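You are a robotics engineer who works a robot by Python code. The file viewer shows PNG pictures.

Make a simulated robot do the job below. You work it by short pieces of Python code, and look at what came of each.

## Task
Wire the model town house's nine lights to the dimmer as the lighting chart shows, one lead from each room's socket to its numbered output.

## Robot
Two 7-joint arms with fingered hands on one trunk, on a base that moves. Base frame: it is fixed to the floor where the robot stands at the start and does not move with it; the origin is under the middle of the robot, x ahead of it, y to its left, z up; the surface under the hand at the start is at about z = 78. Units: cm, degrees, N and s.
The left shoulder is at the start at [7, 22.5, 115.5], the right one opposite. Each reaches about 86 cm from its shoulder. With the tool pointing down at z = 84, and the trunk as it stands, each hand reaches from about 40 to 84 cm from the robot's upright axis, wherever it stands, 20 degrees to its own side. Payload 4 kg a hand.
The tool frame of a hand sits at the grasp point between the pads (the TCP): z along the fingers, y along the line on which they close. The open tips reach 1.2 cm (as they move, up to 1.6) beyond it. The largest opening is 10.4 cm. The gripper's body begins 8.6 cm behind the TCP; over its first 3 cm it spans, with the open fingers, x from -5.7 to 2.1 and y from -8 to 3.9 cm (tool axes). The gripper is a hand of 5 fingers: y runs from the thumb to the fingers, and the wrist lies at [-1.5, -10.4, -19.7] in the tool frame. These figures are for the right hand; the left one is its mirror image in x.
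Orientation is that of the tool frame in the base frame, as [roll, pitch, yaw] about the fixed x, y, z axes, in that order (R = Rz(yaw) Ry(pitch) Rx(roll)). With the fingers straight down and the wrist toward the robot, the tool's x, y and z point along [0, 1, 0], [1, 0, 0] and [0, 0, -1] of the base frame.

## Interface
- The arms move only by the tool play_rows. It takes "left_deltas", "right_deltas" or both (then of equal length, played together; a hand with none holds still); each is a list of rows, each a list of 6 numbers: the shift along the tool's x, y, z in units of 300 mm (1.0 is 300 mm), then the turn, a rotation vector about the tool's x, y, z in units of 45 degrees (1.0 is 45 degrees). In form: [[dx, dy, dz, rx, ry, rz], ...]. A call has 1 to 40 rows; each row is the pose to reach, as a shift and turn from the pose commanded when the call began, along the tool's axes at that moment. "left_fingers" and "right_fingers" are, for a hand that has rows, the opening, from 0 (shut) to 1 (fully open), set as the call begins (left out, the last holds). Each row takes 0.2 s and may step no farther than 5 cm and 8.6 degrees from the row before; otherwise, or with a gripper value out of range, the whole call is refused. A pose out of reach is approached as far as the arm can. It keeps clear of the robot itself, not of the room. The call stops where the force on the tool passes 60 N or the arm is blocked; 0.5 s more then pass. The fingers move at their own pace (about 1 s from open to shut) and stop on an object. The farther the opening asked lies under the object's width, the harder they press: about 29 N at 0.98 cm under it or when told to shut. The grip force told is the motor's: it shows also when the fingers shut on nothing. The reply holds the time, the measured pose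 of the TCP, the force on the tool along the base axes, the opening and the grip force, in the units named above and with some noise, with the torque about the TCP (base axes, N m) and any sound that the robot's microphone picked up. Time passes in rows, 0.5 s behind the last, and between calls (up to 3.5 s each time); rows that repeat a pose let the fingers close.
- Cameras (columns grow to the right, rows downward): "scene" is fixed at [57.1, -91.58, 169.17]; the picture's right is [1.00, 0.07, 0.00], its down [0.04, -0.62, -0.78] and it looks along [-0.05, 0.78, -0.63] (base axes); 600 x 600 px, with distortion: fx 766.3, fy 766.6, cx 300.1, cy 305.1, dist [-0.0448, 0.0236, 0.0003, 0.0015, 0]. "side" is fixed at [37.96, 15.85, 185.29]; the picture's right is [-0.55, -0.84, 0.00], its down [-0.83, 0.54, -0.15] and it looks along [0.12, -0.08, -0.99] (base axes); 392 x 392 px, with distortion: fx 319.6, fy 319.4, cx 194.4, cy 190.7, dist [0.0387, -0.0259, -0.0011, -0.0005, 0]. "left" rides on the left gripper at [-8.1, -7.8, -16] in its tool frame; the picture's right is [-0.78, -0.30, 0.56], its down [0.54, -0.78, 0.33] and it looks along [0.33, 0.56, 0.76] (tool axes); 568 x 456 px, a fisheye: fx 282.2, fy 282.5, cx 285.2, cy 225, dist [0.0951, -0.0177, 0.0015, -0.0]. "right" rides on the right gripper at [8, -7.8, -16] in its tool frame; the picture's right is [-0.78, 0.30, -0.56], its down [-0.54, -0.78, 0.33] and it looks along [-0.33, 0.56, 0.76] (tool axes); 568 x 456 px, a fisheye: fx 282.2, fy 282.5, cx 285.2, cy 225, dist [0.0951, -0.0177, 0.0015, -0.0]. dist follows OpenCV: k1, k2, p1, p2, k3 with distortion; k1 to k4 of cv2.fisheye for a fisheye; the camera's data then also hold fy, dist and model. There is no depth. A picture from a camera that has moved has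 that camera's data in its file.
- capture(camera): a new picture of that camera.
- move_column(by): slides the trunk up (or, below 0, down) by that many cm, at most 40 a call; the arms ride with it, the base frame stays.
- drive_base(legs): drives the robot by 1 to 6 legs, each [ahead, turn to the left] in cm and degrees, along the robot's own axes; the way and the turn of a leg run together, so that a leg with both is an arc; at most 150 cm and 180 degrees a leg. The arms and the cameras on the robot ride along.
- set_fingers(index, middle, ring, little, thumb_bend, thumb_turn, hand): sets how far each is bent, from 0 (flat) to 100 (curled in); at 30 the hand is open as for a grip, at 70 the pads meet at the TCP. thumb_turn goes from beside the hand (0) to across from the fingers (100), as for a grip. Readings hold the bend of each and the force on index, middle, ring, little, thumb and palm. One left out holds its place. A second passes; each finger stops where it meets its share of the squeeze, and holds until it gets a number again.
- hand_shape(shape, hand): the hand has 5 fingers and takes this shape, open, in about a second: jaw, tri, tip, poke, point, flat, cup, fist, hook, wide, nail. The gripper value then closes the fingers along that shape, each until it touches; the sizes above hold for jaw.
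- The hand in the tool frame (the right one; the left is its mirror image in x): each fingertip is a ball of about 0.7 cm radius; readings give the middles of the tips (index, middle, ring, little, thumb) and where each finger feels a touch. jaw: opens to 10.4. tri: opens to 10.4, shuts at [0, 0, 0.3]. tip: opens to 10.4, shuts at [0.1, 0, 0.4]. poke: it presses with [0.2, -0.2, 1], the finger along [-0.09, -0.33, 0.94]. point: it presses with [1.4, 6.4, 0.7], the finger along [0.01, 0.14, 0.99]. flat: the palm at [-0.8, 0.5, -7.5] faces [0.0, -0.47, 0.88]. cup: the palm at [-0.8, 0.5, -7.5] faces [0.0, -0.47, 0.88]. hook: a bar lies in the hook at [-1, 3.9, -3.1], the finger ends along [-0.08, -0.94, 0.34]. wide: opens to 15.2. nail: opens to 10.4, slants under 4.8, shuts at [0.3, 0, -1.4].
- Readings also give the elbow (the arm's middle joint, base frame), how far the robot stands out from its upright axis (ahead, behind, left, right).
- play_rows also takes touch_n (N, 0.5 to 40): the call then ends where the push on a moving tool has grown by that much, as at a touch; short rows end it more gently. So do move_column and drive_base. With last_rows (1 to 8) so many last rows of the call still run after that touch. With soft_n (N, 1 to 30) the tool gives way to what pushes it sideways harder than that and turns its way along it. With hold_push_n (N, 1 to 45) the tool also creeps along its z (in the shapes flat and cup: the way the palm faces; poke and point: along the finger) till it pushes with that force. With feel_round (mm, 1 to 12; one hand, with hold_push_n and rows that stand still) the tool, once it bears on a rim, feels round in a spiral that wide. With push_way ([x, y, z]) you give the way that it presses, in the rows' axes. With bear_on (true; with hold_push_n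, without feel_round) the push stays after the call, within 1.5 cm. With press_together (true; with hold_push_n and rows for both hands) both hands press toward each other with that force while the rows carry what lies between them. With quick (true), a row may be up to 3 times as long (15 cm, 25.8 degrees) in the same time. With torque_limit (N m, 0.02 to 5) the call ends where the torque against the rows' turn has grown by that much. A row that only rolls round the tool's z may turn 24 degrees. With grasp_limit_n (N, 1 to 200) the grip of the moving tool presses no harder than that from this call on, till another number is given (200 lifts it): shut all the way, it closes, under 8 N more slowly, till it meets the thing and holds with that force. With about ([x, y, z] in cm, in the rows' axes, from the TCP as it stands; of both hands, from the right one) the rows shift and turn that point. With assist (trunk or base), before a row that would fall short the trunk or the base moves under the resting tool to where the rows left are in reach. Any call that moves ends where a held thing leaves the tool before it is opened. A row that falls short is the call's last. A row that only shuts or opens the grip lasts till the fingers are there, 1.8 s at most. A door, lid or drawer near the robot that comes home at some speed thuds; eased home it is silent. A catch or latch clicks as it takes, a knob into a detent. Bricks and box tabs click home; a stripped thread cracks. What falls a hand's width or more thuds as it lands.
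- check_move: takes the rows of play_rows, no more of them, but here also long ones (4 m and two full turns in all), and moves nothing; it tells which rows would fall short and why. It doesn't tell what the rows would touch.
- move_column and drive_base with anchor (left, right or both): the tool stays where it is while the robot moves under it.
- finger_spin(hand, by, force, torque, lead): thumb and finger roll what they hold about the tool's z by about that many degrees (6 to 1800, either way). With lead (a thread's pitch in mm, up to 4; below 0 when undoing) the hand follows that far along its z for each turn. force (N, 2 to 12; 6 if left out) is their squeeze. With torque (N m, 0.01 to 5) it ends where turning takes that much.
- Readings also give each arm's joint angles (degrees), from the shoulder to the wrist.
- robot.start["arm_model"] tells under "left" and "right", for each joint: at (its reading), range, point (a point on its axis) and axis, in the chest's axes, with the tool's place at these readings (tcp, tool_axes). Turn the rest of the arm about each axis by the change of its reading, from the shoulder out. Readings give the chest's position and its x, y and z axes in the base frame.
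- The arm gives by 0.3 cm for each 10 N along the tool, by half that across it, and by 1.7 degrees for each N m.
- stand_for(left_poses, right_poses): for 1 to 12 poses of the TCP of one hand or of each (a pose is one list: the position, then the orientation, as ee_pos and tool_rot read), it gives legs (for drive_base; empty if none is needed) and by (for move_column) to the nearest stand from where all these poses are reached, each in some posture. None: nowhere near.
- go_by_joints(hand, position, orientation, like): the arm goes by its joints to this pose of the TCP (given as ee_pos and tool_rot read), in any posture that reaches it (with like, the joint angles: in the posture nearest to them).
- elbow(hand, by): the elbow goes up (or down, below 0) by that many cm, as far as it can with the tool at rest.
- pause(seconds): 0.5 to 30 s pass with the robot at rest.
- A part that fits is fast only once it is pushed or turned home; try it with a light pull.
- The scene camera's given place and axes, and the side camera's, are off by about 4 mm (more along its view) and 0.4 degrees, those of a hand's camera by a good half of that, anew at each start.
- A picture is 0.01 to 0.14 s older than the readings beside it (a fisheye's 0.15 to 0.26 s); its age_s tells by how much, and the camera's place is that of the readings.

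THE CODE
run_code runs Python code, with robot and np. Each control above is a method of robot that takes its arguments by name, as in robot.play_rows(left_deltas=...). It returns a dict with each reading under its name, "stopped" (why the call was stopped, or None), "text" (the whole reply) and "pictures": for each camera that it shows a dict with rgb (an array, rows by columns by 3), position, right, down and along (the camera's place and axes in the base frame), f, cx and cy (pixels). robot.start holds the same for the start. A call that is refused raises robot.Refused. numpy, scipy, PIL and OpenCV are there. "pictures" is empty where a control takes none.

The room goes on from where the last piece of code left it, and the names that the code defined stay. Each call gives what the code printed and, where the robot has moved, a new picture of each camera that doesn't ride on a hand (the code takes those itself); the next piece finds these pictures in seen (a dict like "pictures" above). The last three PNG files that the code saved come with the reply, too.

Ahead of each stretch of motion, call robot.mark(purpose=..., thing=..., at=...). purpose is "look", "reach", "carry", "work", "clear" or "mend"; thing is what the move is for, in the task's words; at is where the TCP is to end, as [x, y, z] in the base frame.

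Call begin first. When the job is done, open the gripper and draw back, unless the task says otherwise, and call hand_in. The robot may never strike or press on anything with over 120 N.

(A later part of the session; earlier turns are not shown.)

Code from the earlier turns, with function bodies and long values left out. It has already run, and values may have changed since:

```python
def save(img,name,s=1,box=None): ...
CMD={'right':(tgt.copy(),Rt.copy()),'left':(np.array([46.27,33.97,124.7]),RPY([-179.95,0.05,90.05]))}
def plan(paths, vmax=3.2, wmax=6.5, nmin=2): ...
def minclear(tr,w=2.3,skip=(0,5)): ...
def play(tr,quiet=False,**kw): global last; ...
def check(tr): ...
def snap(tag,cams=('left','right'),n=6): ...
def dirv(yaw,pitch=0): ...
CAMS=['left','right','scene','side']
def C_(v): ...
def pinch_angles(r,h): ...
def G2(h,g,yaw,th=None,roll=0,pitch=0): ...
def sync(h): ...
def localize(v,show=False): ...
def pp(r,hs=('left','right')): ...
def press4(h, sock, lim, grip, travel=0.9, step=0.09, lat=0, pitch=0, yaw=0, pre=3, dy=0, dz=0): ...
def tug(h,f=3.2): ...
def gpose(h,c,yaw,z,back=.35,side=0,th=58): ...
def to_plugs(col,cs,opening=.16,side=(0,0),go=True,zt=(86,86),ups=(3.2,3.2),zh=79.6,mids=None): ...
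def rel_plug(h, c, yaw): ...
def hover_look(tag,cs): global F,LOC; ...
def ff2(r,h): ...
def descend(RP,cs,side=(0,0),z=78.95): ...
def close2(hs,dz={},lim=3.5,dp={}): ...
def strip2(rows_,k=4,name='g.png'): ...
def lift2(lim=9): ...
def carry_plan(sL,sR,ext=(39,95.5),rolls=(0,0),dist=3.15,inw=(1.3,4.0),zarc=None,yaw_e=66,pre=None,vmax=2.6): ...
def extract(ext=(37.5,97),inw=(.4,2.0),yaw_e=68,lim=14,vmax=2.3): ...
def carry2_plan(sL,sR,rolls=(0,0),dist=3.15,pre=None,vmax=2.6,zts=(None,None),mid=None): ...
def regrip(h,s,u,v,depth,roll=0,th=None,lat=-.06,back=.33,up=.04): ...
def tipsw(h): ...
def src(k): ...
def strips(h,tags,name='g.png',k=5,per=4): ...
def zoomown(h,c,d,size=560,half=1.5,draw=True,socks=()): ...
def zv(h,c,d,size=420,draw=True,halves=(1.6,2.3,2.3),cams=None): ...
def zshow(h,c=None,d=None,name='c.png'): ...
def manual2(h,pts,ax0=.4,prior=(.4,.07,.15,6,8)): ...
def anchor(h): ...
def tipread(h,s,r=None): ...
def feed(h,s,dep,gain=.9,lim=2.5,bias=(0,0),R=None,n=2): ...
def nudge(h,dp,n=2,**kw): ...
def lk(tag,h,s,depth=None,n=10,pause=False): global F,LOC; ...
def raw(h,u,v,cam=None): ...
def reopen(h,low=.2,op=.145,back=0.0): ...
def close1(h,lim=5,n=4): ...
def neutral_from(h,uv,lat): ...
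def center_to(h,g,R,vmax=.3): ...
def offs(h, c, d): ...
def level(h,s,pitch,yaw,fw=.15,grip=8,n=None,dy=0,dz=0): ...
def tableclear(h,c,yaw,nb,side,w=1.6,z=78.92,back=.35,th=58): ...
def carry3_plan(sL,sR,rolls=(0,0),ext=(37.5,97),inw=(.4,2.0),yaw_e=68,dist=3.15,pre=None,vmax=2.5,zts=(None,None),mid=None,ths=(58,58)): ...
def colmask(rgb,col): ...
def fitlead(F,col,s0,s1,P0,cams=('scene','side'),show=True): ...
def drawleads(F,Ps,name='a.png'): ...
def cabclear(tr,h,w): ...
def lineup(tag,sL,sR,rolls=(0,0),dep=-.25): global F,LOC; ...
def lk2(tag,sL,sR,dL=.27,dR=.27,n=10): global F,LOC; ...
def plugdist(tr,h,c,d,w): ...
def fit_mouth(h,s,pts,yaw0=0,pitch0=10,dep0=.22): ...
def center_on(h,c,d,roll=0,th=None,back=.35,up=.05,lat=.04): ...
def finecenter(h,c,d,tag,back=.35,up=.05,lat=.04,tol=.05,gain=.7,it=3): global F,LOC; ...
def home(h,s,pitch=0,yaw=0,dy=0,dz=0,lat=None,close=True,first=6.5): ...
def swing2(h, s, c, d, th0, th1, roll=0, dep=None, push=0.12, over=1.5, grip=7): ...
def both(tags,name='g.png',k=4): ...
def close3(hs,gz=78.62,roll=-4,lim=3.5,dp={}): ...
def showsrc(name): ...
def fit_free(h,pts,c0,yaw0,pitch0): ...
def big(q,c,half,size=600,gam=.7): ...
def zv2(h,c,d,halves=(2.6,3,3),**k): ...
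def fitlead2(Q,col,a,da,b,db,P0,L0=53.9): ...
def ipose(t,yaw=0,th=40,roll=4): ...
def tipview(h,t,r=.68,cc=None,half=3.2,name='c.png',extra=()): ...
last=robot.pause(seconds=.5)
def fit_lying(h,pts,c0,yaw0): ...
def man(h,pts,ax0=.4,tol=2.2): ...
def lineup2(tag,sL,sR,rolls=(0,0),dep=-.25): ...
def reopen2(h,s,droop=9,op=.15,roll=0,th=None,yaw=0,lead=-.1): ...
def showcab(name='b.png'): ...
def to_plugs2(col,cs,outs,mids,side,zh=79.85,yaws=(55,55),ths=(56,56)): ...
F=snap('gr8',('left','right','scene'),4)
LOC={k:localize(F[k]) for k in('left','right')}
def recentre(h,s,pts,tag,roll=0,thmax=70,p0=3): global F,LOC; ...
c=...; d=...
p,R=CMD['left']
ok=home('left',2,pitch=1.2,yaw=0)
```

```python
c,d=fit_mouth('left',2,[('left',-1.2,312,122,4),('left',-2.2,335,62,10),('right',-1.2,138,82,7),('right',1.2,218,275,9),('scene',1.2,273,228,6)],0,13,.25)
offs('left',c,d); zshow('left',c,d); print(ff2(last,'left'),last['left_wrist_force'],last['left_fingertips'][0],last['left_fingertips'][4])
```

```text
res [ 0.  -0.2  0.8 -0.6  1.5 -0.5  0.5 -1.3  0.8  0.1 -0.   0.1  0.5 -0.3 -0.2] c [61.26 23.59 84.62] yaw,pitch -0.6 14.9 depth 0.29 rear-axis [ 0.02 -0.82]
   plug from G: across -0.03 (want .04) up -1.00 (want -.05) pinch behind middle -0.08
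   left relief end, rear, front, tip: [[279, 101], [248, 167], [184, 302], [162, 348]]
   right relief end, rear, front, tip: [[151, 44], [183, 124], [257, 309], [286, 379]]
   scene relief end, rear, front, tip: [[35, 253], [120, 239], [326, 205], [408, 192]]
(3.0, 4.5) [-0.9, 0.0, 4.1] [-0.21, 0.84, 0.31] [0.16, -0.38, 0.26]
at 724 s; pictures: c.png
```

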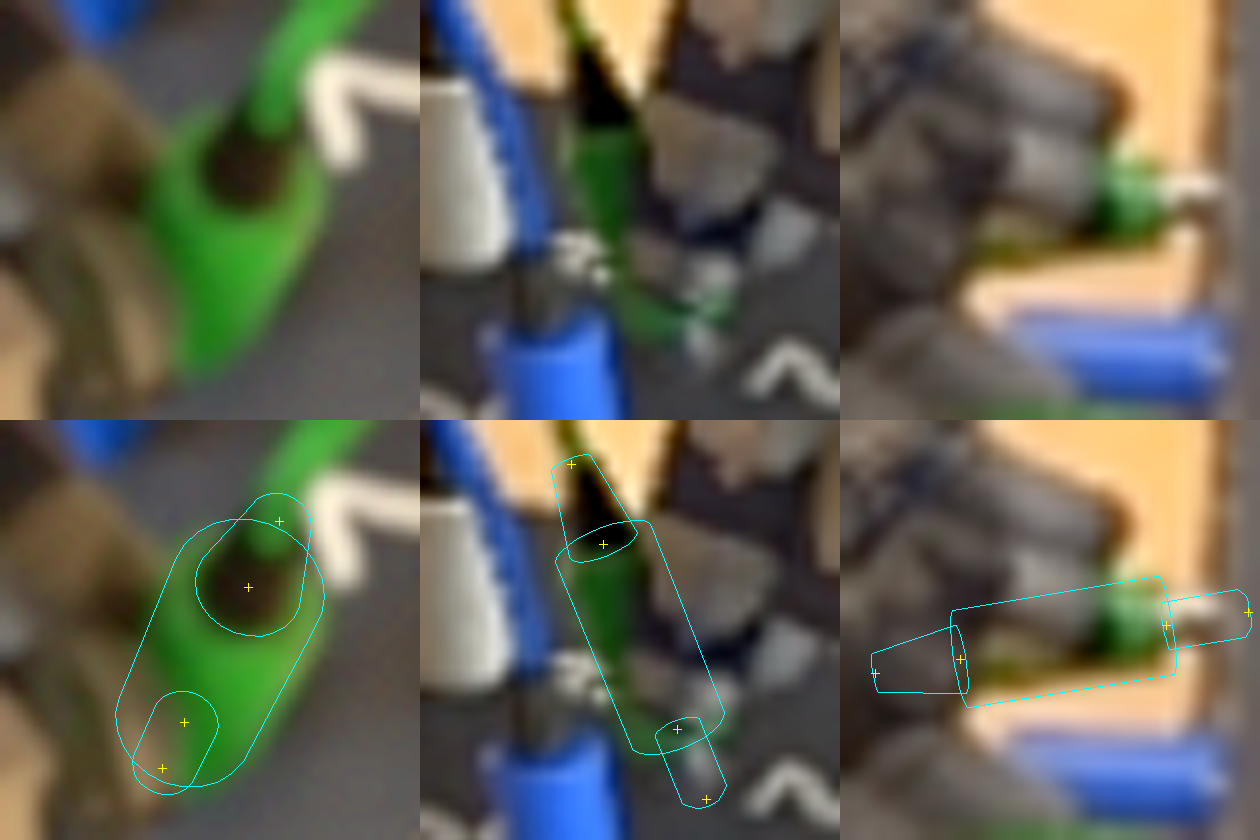

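```python
robot.mark(purpose='mend',thing='re-grip the green plug in output 2',at=list(c))
c,d=reopen2('left',2,droop=8,roll=-6)
F=snap('gr11',('left','right','scene'),4); LOC={k:localize(F[k]) for k in('left','right')}
zshow('left',c,d); offs('left',c,d)
```

```text
move G [-0.24 -0.04 -0.76]
left open 1.47 (0.0, 0.1)
   left relief end, rear, front, tip: [[222, 106], [223, 166], [223, 288], [223, 330]]
   right relief end, rear, front, tip: [[168, 47], [191, 128], [244, 315], [265, 385]]
   scene relief end, rear, front, tip: [[27, 235], [114, 229], [323, 214], [406, 208]]
   plug from G: across 0.06 (want .04) up -0.14 (want -.05) pinch behind middle 0.44
at 727 s; pictures: scene, side, c.png
```

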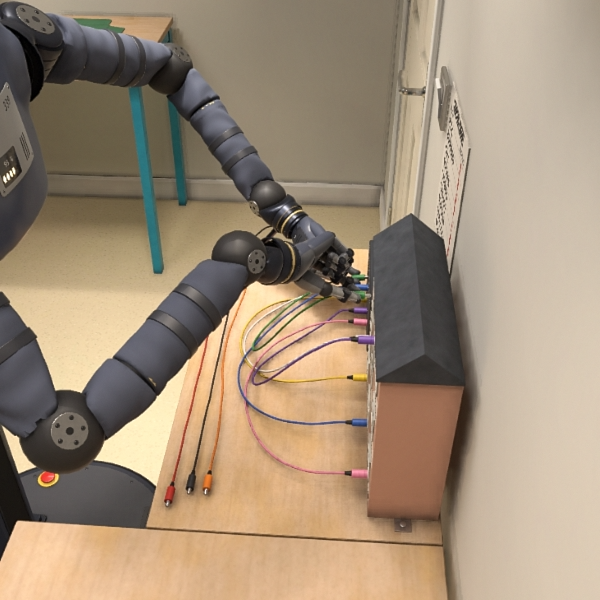

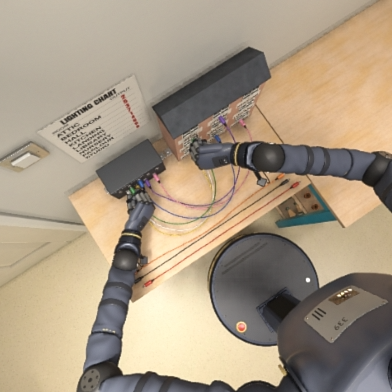

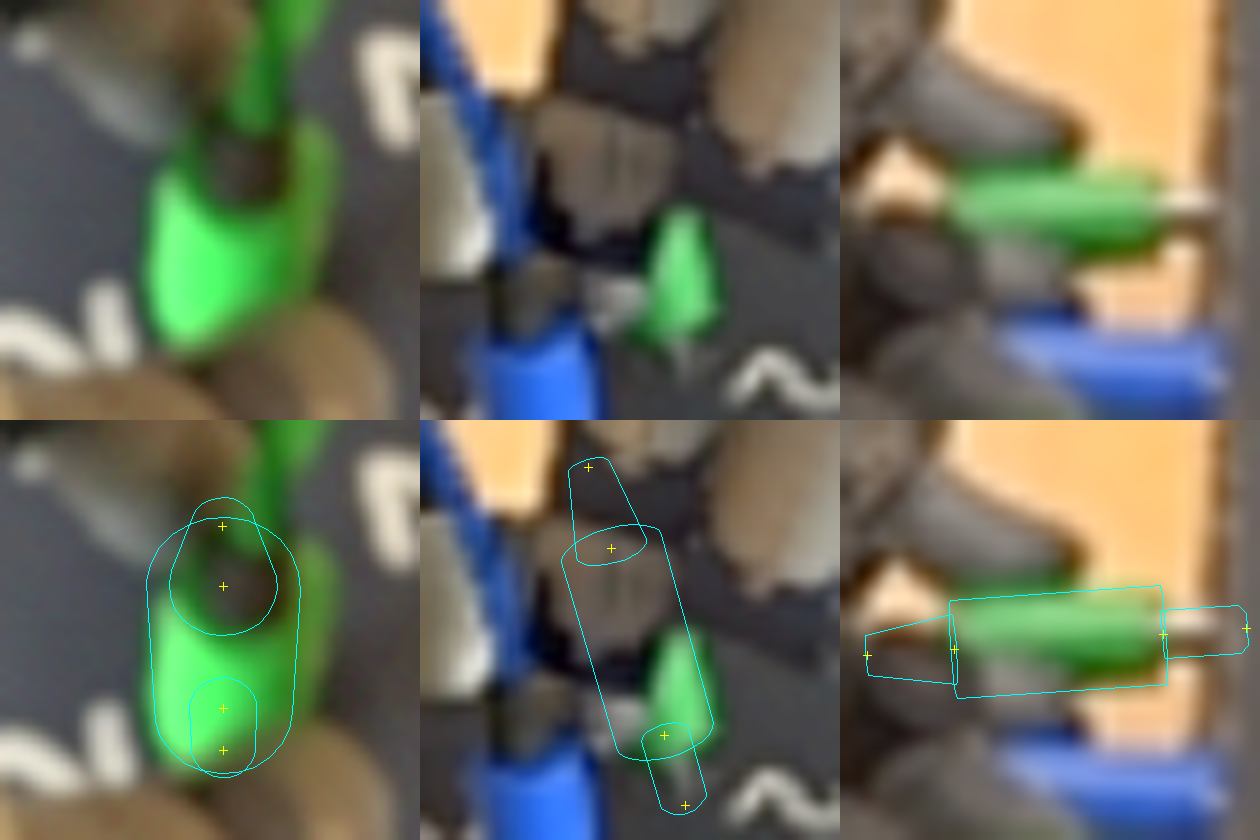

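```python
def recentre(h,s,pts,tag,roll=0,thmax=70,p0=3,up=.0):
    global F,LOC
    c,d=fit_mouth(h,s,pts,0,p0,.27)
    yw,pt_=np.degrees([np.arctan2(d[1],d[0]),np.arcsin(d[2])])
    assert abs(yw)<12 and -3<pt_<24
    e=offs(h,c,d); q,pt,Rt=LOC[h]; u=np.cross(d,Rt[:,1]); u*=np.sign(u[2])
    robot.mark(purpose='reach',thing='the plug in the mouth of '+('output %d'%s if isinstance(s,int) else 'the %s socket'%s.lower()),at=list(c))
    if pt_>13:
        center_on(h,c,d,roll,min(thmax,58+pt_),up=up); F[h]=snap(tag+'a',(h,),4)[h]; LOC[h]=localize(F[h])
    finecenter(h,c,d,tag+'b',it=3,gain=.8,up=up,tol=.06)
    close1(h)
    F=snap(tag+'c',('left','right','scene'),4); LOC={k:localize(F[k]) for k in('left','right')}
    zshow(h,c,d); offs(h,c,d); return c,d,yw,pt_
c,d,yw,pt_=recentre('left',2,[('left',-1.2,250,168,4),('left',-2.2,258,112,10),('scene',1.2,320,210,5),('scene',-1.2,112,217,7),('right',1.2,257,312,7)],'gr12',roll=-6,p0=9)
```

```text
res [-0.4  0.4 -0.   0.   0.1 -0.5  0.1  1.6 -0.6  0.  -0.1  0.1 -0.5 -0.  -0.1] c [61.18 23.63 84.74] yaw,pitch -1.6 11.1 depth 0.23 rear-axis [ 0.09 -0.62]
   plug from G: across -0.02 (want .04) up -0.26 (want -.05) pinch behind middle 0.38
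   error along 0.03 across -0.05 up -0.26
   error along 0.12 across 0.05 up -0.05
left closed (5.2, 4.6) [0.15, -0.82, 0.07]
   left relief end, rear, front, tip: [[233, 116], [226, 173], [213, 289], [208, 329]]
   right relief end, rear, front, tip: [[166, 39], [192, 121], [253, 310], [276, 382]]
   scene relief end, rear, front, tip: [[42, 246], [128, 237], [336, 217], [419, 209]]
   plug from G: across 0.06 (want .04) up 0.16 (want -.05) pinch behind middle 0.51
at 729 s; pictures: scene, side, c.png
```

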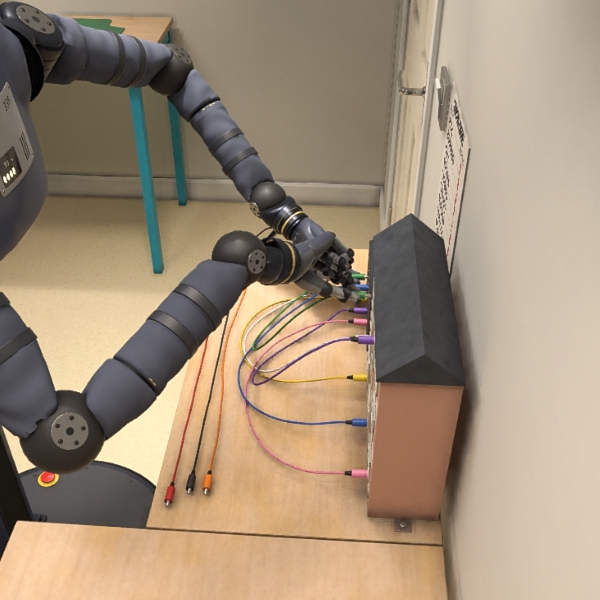

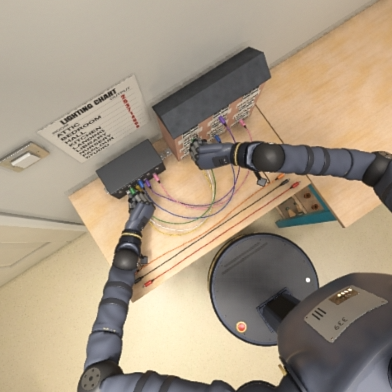

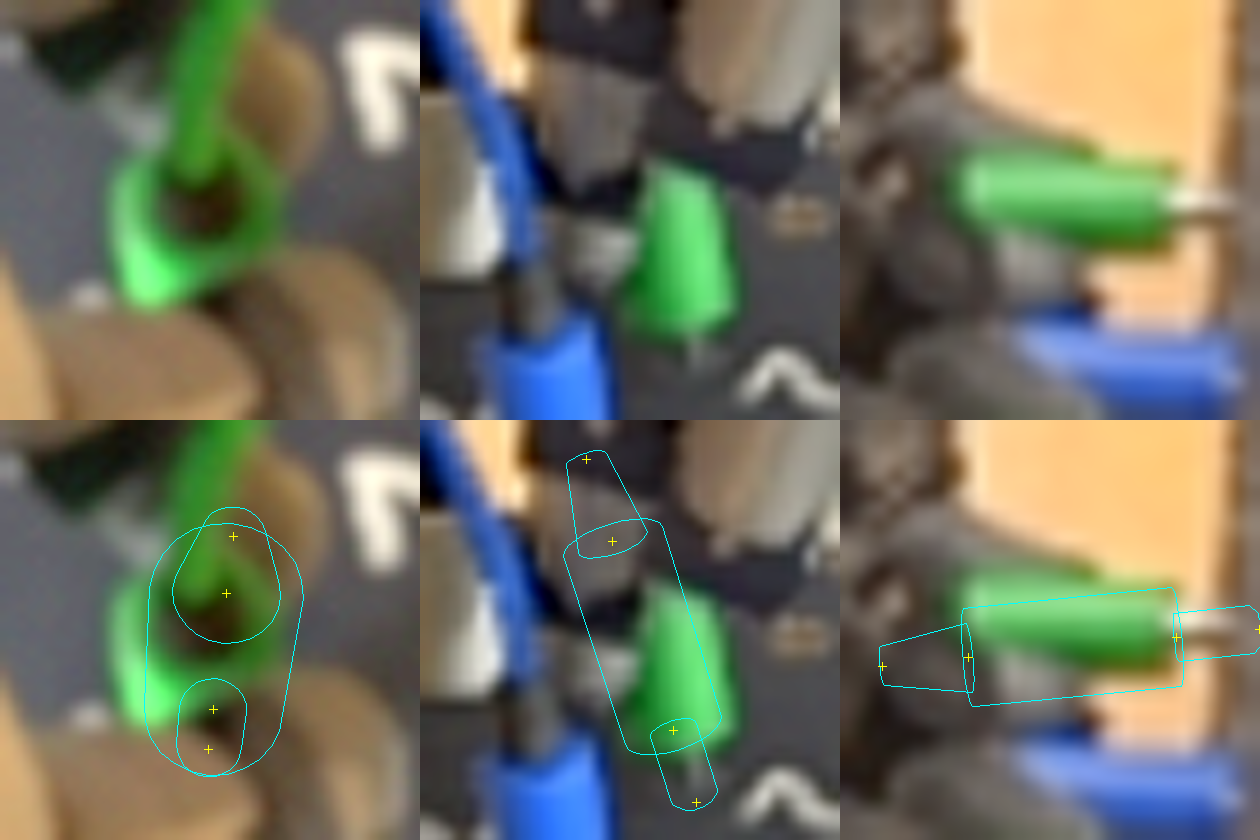

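```python
c,d=fit_mouth('left',2,[('left',-1.2,202,205,4),('left',-2.2,195,158,10),('scene',1.2,328,204,4),('scene',-1.2,122,190,7),('right',1.2,263,310,7)],-5,6,.17)
offs('left',c,d); zshow('left',c,d); print(LOC['left'][1],CMD['left'][0],last['left_ee_pos'],last['left_fingertips'][0],last['left_fingertips'][4],pinch_angles(last,'left'))
```

```text
res [-0.3  0.   0.2  0.4  0.5 -0.5 -0.1  1.3  0.8 -0.9 -0.1  0.  -0.2 -0.4 -0.6] c [61.09 23.79 84.87] yaw,pitch -6.2 6.3 depth 0.15 rear-axis [ 0.33 -0.39]
   plug from G: across -0.10 (want .04) up 0.35 (want -.05) pinch behind middle 0.41
   left relief end, rear, front, tip: [[215, 144], [219, 187], [227, 275], [230, 305]]
   right relief end, rear, front, tip: [[191, 32], [207, 117], [245, 314], [259, 388]]
   scene relief end, rear, front, tip: [[35, 223], [121, 224], [329, 228], [412, 229]]
[60.38086027 23.70863007 84.64348703] [60.58117785 23.66308348 84.75885903] [60.52, 23.71, 84.68] [-0.16, 0.92, 0.39] [0.0, -1.2, 0.29] [-29, -14]
at 729 s; pictures: c.png
```

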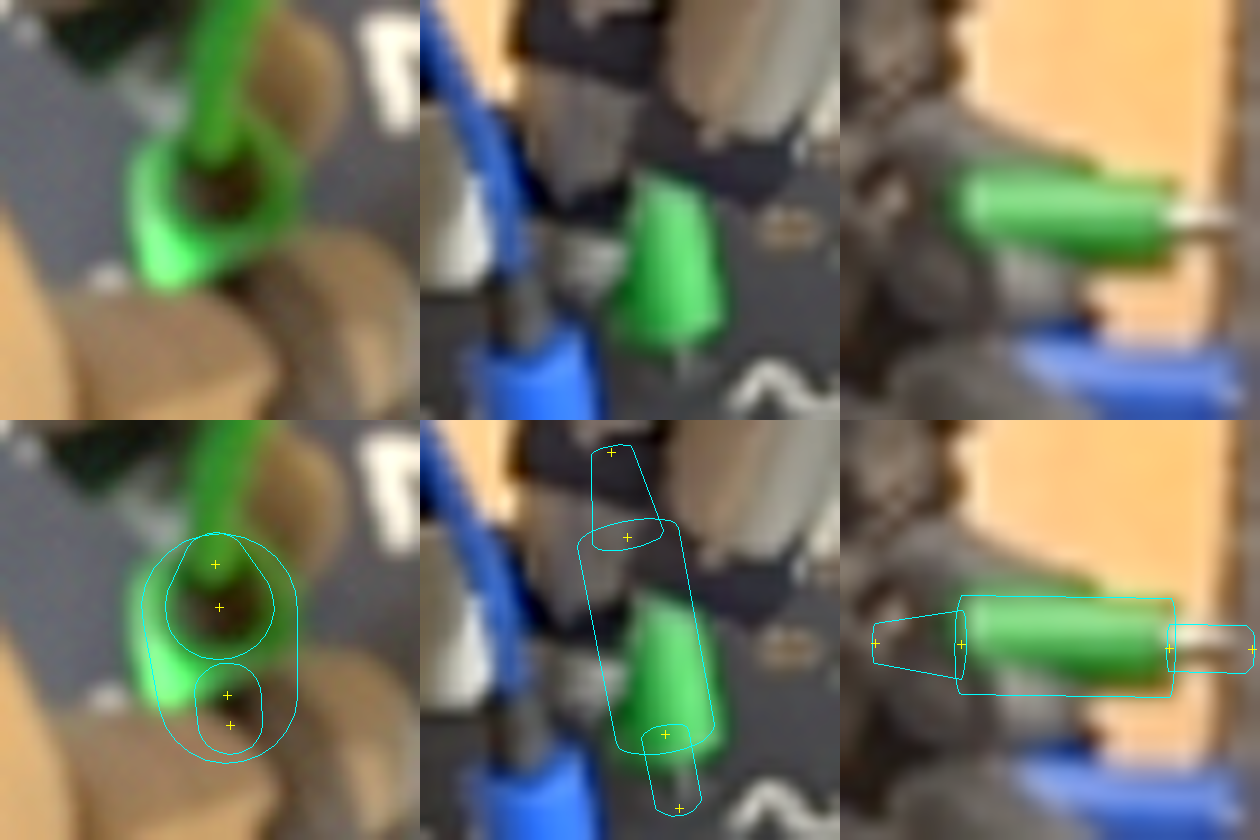

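```python
robot.mark(purpose='work',thing='start the green plug into output 2',at=list(CMD['left'][0]+[.4,-.2,.25]))
r=level('left',2,6.3,6.2,fw=.14,grip=6,n=3)
r=nudge('left',[.22,0,0],n=2)
lk('gr13','left',2,.27,n=5)
```

```text
left level F [-0.5, -0.6, -0.1] ff (3.2, 2.5) None
left nudge [0.22, 0, 0] F [0.03, -0.23, -0.63] ff (0.1, 0.0) None []
left rigid tip [ 0.68 -0.01 -0.68] tool [60.76 23.4  84.92] reading [60.86, 23.36, 85.02] cmd [60.92 23.38 85.04]
   left relief end, rear, front, tip: [[206, 135], [211, 180], [220, 270], [223, 300]]
   right relief end, rear, front, tip: [[192, 48], [203, 129], [229, 315], [239, 385]]
   scene relief end, rear, front, tip: [[25, 211], [113, 214], [323, 223], [406, 226]]
at 732 s; pictures: scene, side, c.png
```

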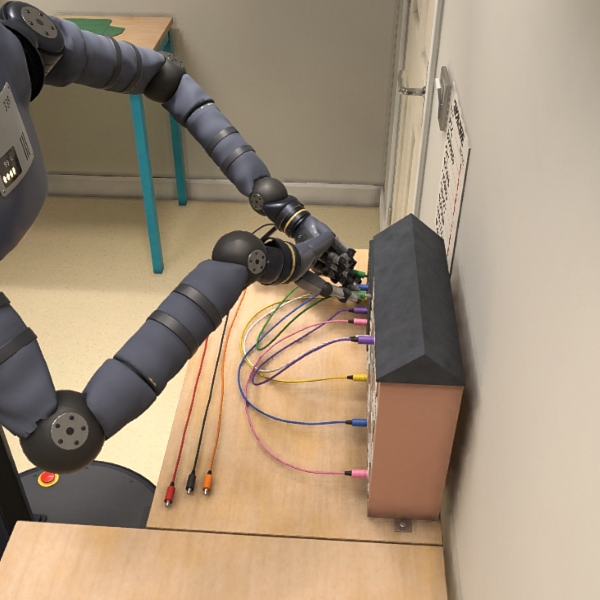

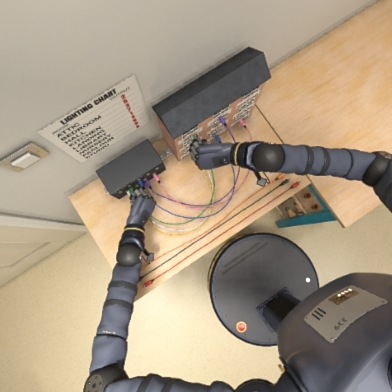

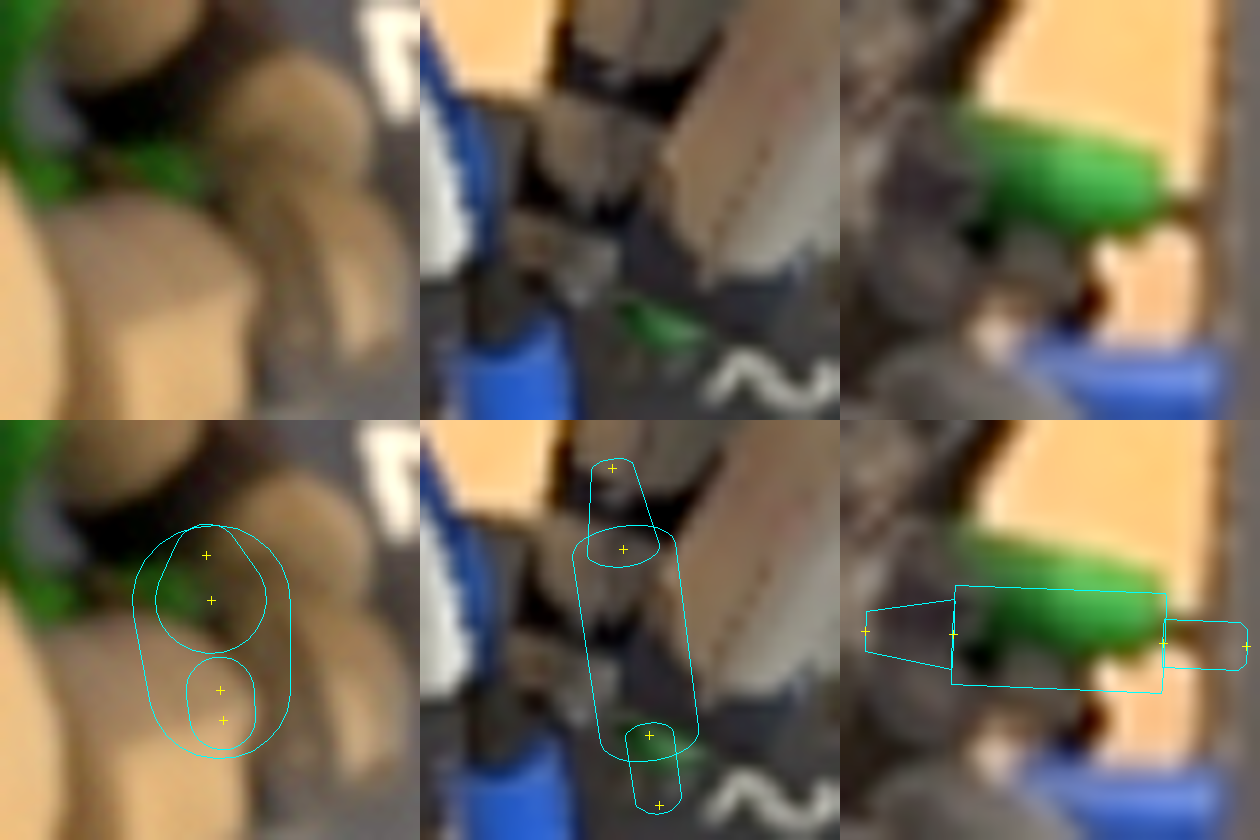

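```python
robot.mark(purpose='mend',thing='level the green plug in output 2',at=list(CMD['left'][0]+[.25,.1,-.6]))
p,R=CMD['left']
r=play({'left':[(p+np.array([.3*a,.12*a,-.62*b]),R) for a,b in((.3,.2),(.55,.45),(.8,.7),(1,.9),(1,1),(1,1))]},quiet=True); pp(r,['left'])
lk('gr14','left',2,.27,n=5)
```

```text
left pos [61.18, 23.52, 84.37] w 0.0 g 2.7 ff 0.1 0.0 ang None tips [-0.3, 0.24, 0.37] [-0.02, -0.54, 0.29] F [-0.4, -0.7, -0.5] None
left rigid tip [ 1.03  0.09 -1.25] tool [61.1  23.5  84.35] reading [61.18, 23.52, 84.37] cmd [61.22 23.5  84.42]
   left relief end, rear, front, tip: [[201, 134], [210, 178], [227, 267], [233, 297]]
   right relief end, rear, front, tip: [[192, 48], [203, 129], [229, 315], [239, 385]]
   scene relief end, rear, front, tip: [[25, 211], [113, 214], [323, 223], [406, 226]]
at 734 s; pictures: scene, side, c.png
```

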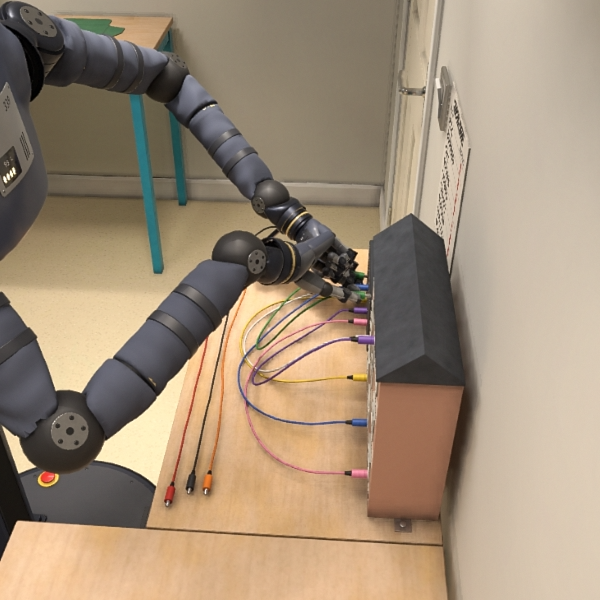

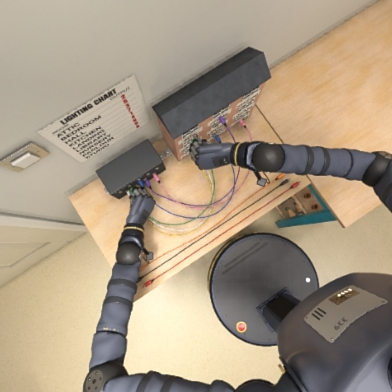

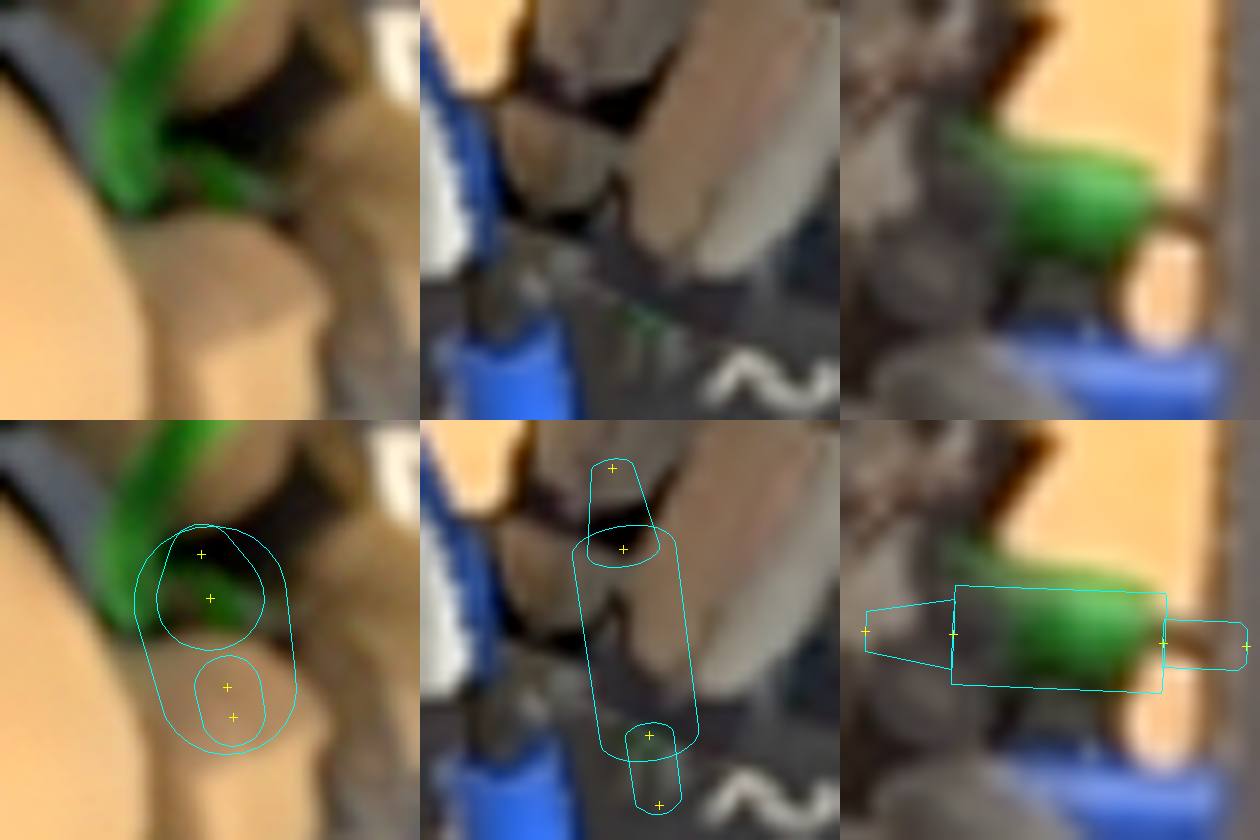

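```python
p,R=CMD['left']
r=play({'left':[(p+np.array([.42*a,-.16*b,-.24*b]),R) for a,b in((.15,.4),(.35,.8),(.6,1),(.85,1),(1,1),(1,1))]},quiet=True); pp(r,['left'])
lk('gr15','left',2,.27,n=8)
```

```text
left pos [61.57, 23.28, 84.23] w 0.0 g 3.2 ff 0.1 0.1 ang None tips [-0.21, 0.16, 0.39] [0.1, -0.73, 0.28] F [-0.7, 0.5, -0.5] None
left rigid tip [ 1.48 -0.08 -1.45] tool [61.55 23.33 84.15] reading [61.57, 23.28, 84.23] cmd [61.64 23.34 84.18]
   left relief end, rear, front, tip: [[199, 134], [209, 178], [230, 268], [237, 298]]
   right relief end, rear, front, tip: [[192, 48], [203, 129], [229, 315], [239, 384]]
   scene relief end, rear, front, tip: [[25, 211], [113, 214], [323, 223], [406, 226]]
at 735 s; pictures: scene, side, c.png
```

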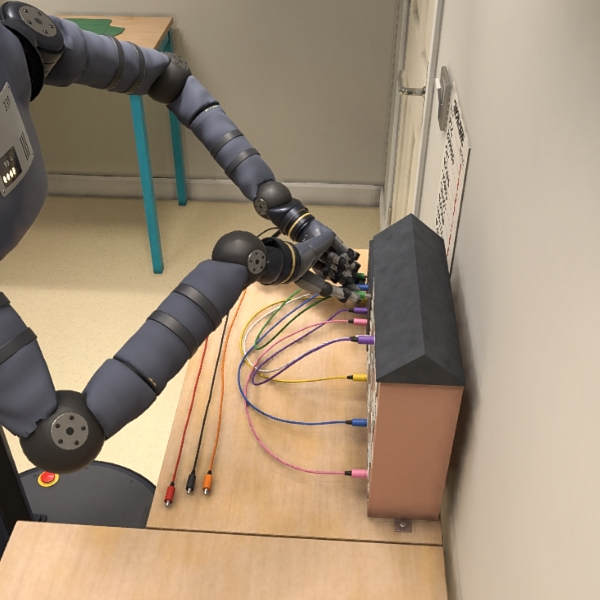

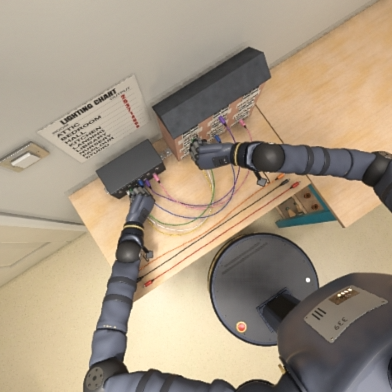

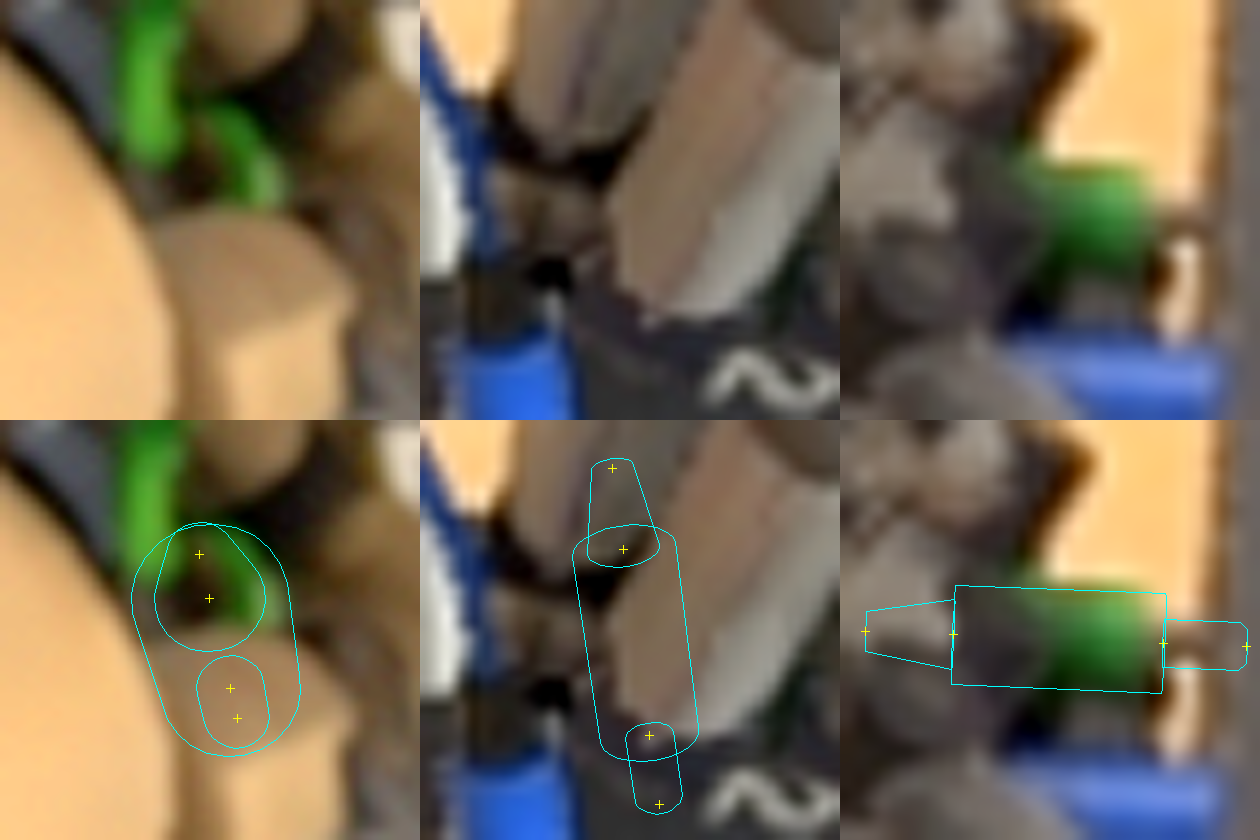

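```python
p,R=CMD['left']
r=play({'left':[(p+np.array([0,.06,.15]),R),(p+np.array([.02,.12,.3]),R)]},quiet=True)
p,R=CMD['left']
r=play({'left':[(p+np.array([.05,.1,.1]),R),(p+np.array([.08,.1,.12]),R)]},quiet=True,left_fingers=.065,grasp_limit_n=2); pp(r,['left'])
lk('gr16','left',2,.27,n=6)
```

```text
left pos [61.72, 23.69, 84.57] w 0.48 g 0.0 ff 1.3 0.1 ang [-32, None] tips [-0.06, 1.04, 0.43] [-0.06, -1.1, 0.31] F [-0.8, 0.8, -0.9] None
left rigid tip [ 1.54  0.25 -1.06] tool [61.61 23.66 84.55] reading [61.72, 23.69, 84.57] cmd [61.74 23.56 84.6 ]
   left relief end, rear, front, tip: [[203, 135], [210, 182], [226, 279], [231, 311]]
   right relief end, rear, front, tip: [[192, 48], [203, 129], [229, 315], [239, 385]]
   scene relief end, rear, front, tip: [[25, 211], [113, 214], [323, 223], [406, 226]]
at 739 s; pictures: scene, side, c.png
```

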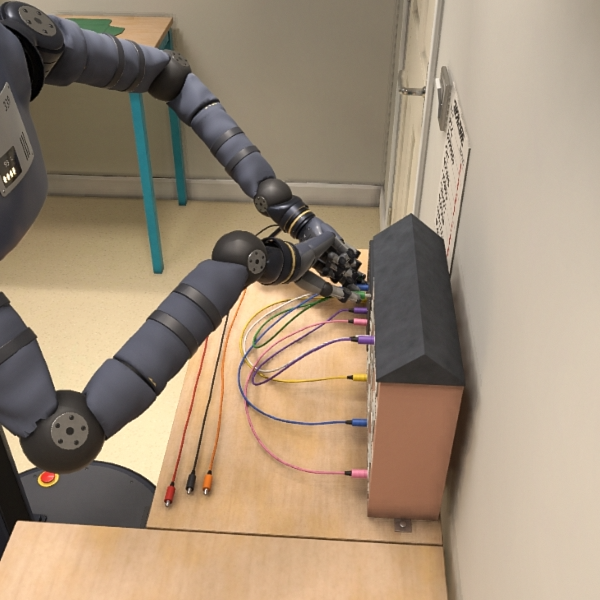

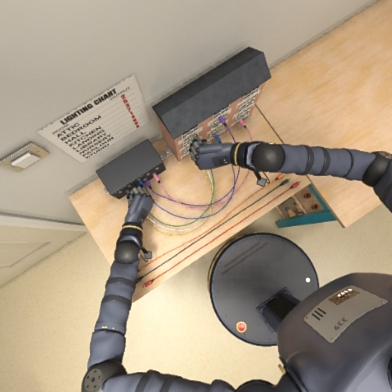

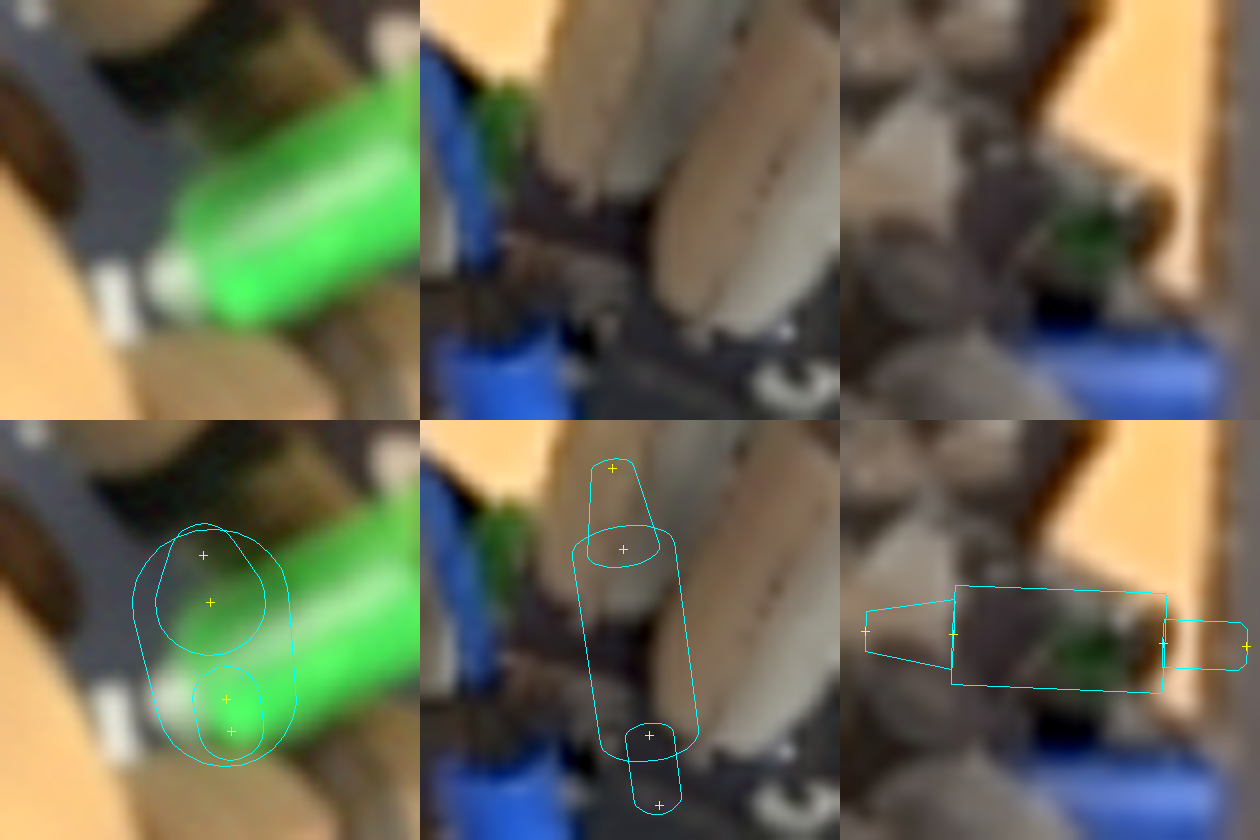

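```python
F=snap('gr17',CAMS,8); LOC={k:localize(F[k]) for k in('left','right')}
cc=[60.5,23.4,83.5]
save(np.vstack([np.hstack([big(LOC['left'][0],cc,5),big(LOC['right'][0],cc,6)]),np.hstack([big(C_(F['scene']),cc,7),big(C_(F['side']),cc,8)])]),'a.png')
c0=np.array([61.0,23.4,84.0]); d0=dirv(0,50)
save(np.vstack([zv2('left',c0,d0,draw=False),zv2('left',c0,d0)]),'c.png')
print(last.get('left_touch'),last['left_finger forces'])
```

```text
left relief end, rear, front, tip: [[339, 157], [273, 190], [128, 260], [77, 285]]
   right relief end, rear, front, tip: [[100, 120], [155, 164], [284, 270], [334, 312]]
   scene relief end, rear, front, tip: [[126, 307], [170, 269], [279, 175], [323, 137]]
[[0.03, 2.55, -2.01], None, None, None, None] [1.3, 0.1, 0.0, 0.0, 0.1, 0.0]
at 739 s; pictures: a.png, c.png
```

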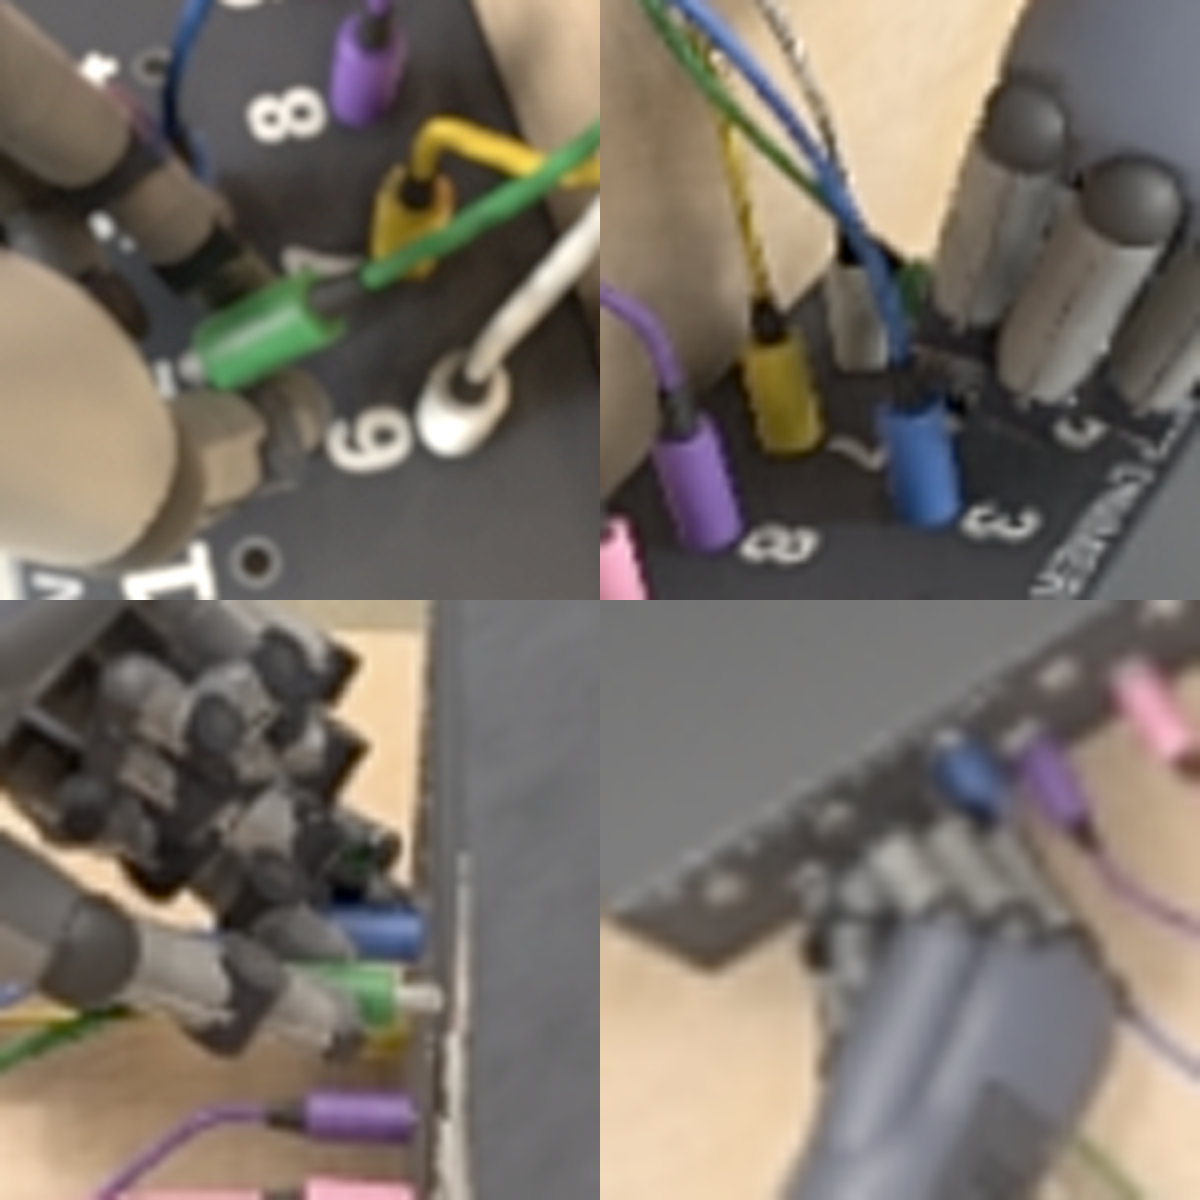

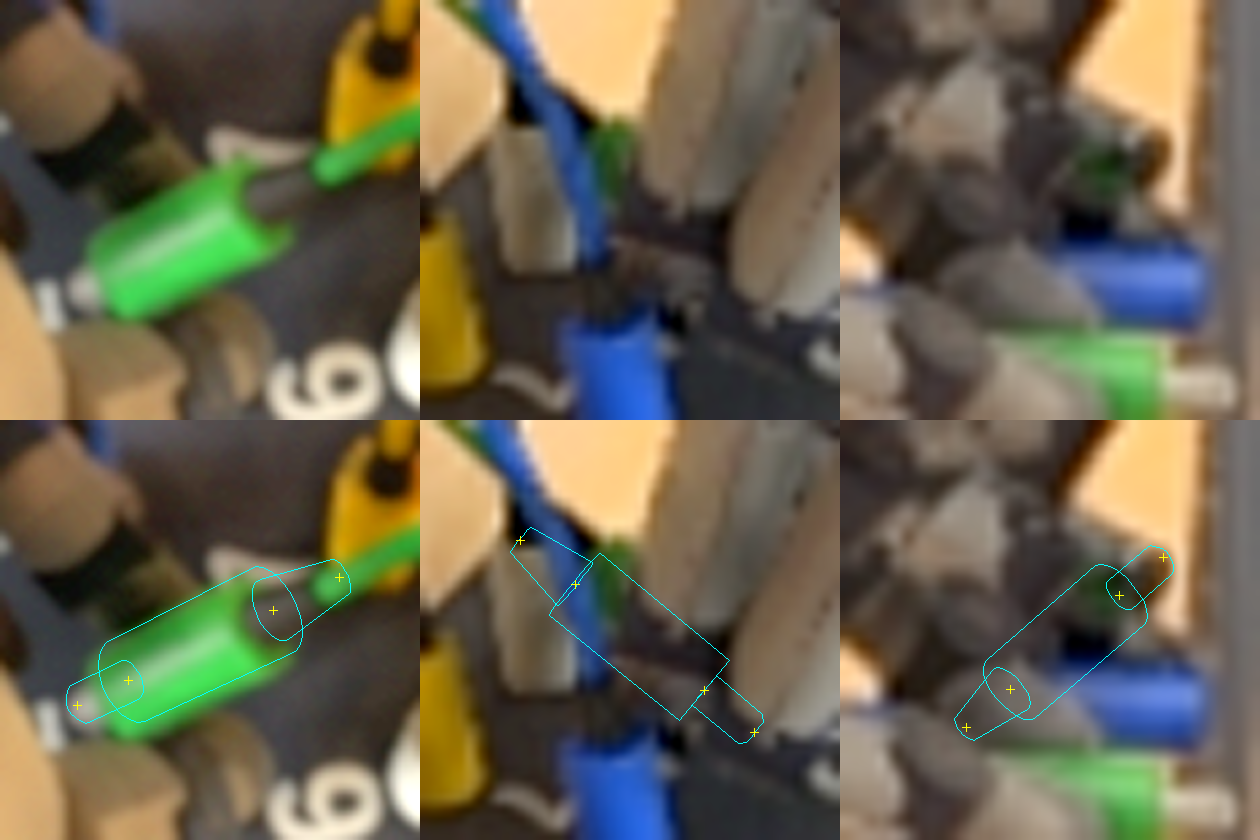

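```python
h='left'; sync(h)
W={h:[G2(h,[60.5,25.0,84.9],3,56,-3),G2(h,[58.2,28.3,84.0],10,55,0),G2(h,[56.9,30.4,81.6],17,54,2),G2(h,[56.9,30.9,79.15],20,54,2)]}
tr=plan(W,vmax=1.3,wmax=4); tr[h].append(tr[h][-1]); print(len(tr[h]),check(tr),minclear(tr,1),cabclear(tr,h,1))
robot.mark(purpose='mend',thing='set the green dimmer plug down to grip it afresh',at=list(tr[h][-1][0]))
r=play({h:[CMD[h],(CMD[h][0]+[-.03,.05,.02],CMD[h][1])]},quiet=True,left_fingers=0.0,grasp_limit_n=1); pp(r,[h])
r=play(tr,quiet=True); pp(r,[h])
F=snap('gr18',CAMS,5); LOC={k:localize(F[k]) for k in('left','right')}
cc=[56.5,28,80]
save(np.vstack([np.hstack([big(LOC['left'][0],cc,7),big(LOC['right'][0],cc,8)]),np.hstack([big(C_(F['scene']),cc,9),big(C_(F['side']),cc,10)])]),'a.png')
```

```text
13 every row is in reach {'left': {'dimmer': (1.98, 1, 0), 'table': (1.06, 1, 11)}} {'blue': (0.46, 0, [60.0, 20.0, 85.0]), 'white': (0.54, 11, [55.0, 25.0, 80.0])}
left pos [61.74, 23.68, 84.57] w 0.32 g 1.0 ff 1.2 1.0 ang [-31, -27] tips [-0.04, 0.95, 0.4] [-0.05, -0.99, 0.31] F [0.9, -0.4, 0.1] None
left pos [56.51, 30.76, 79.51] w 0.02 g 1.0 ff 0.7 1.2 ang [-37, -29] tips [-0.12, 0.74, 0.31] [-0.02, -0.67, 0.25] F [-0.3, 0.0, -0.3] None
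at 743 s; pictures: scene, side, a.png
```

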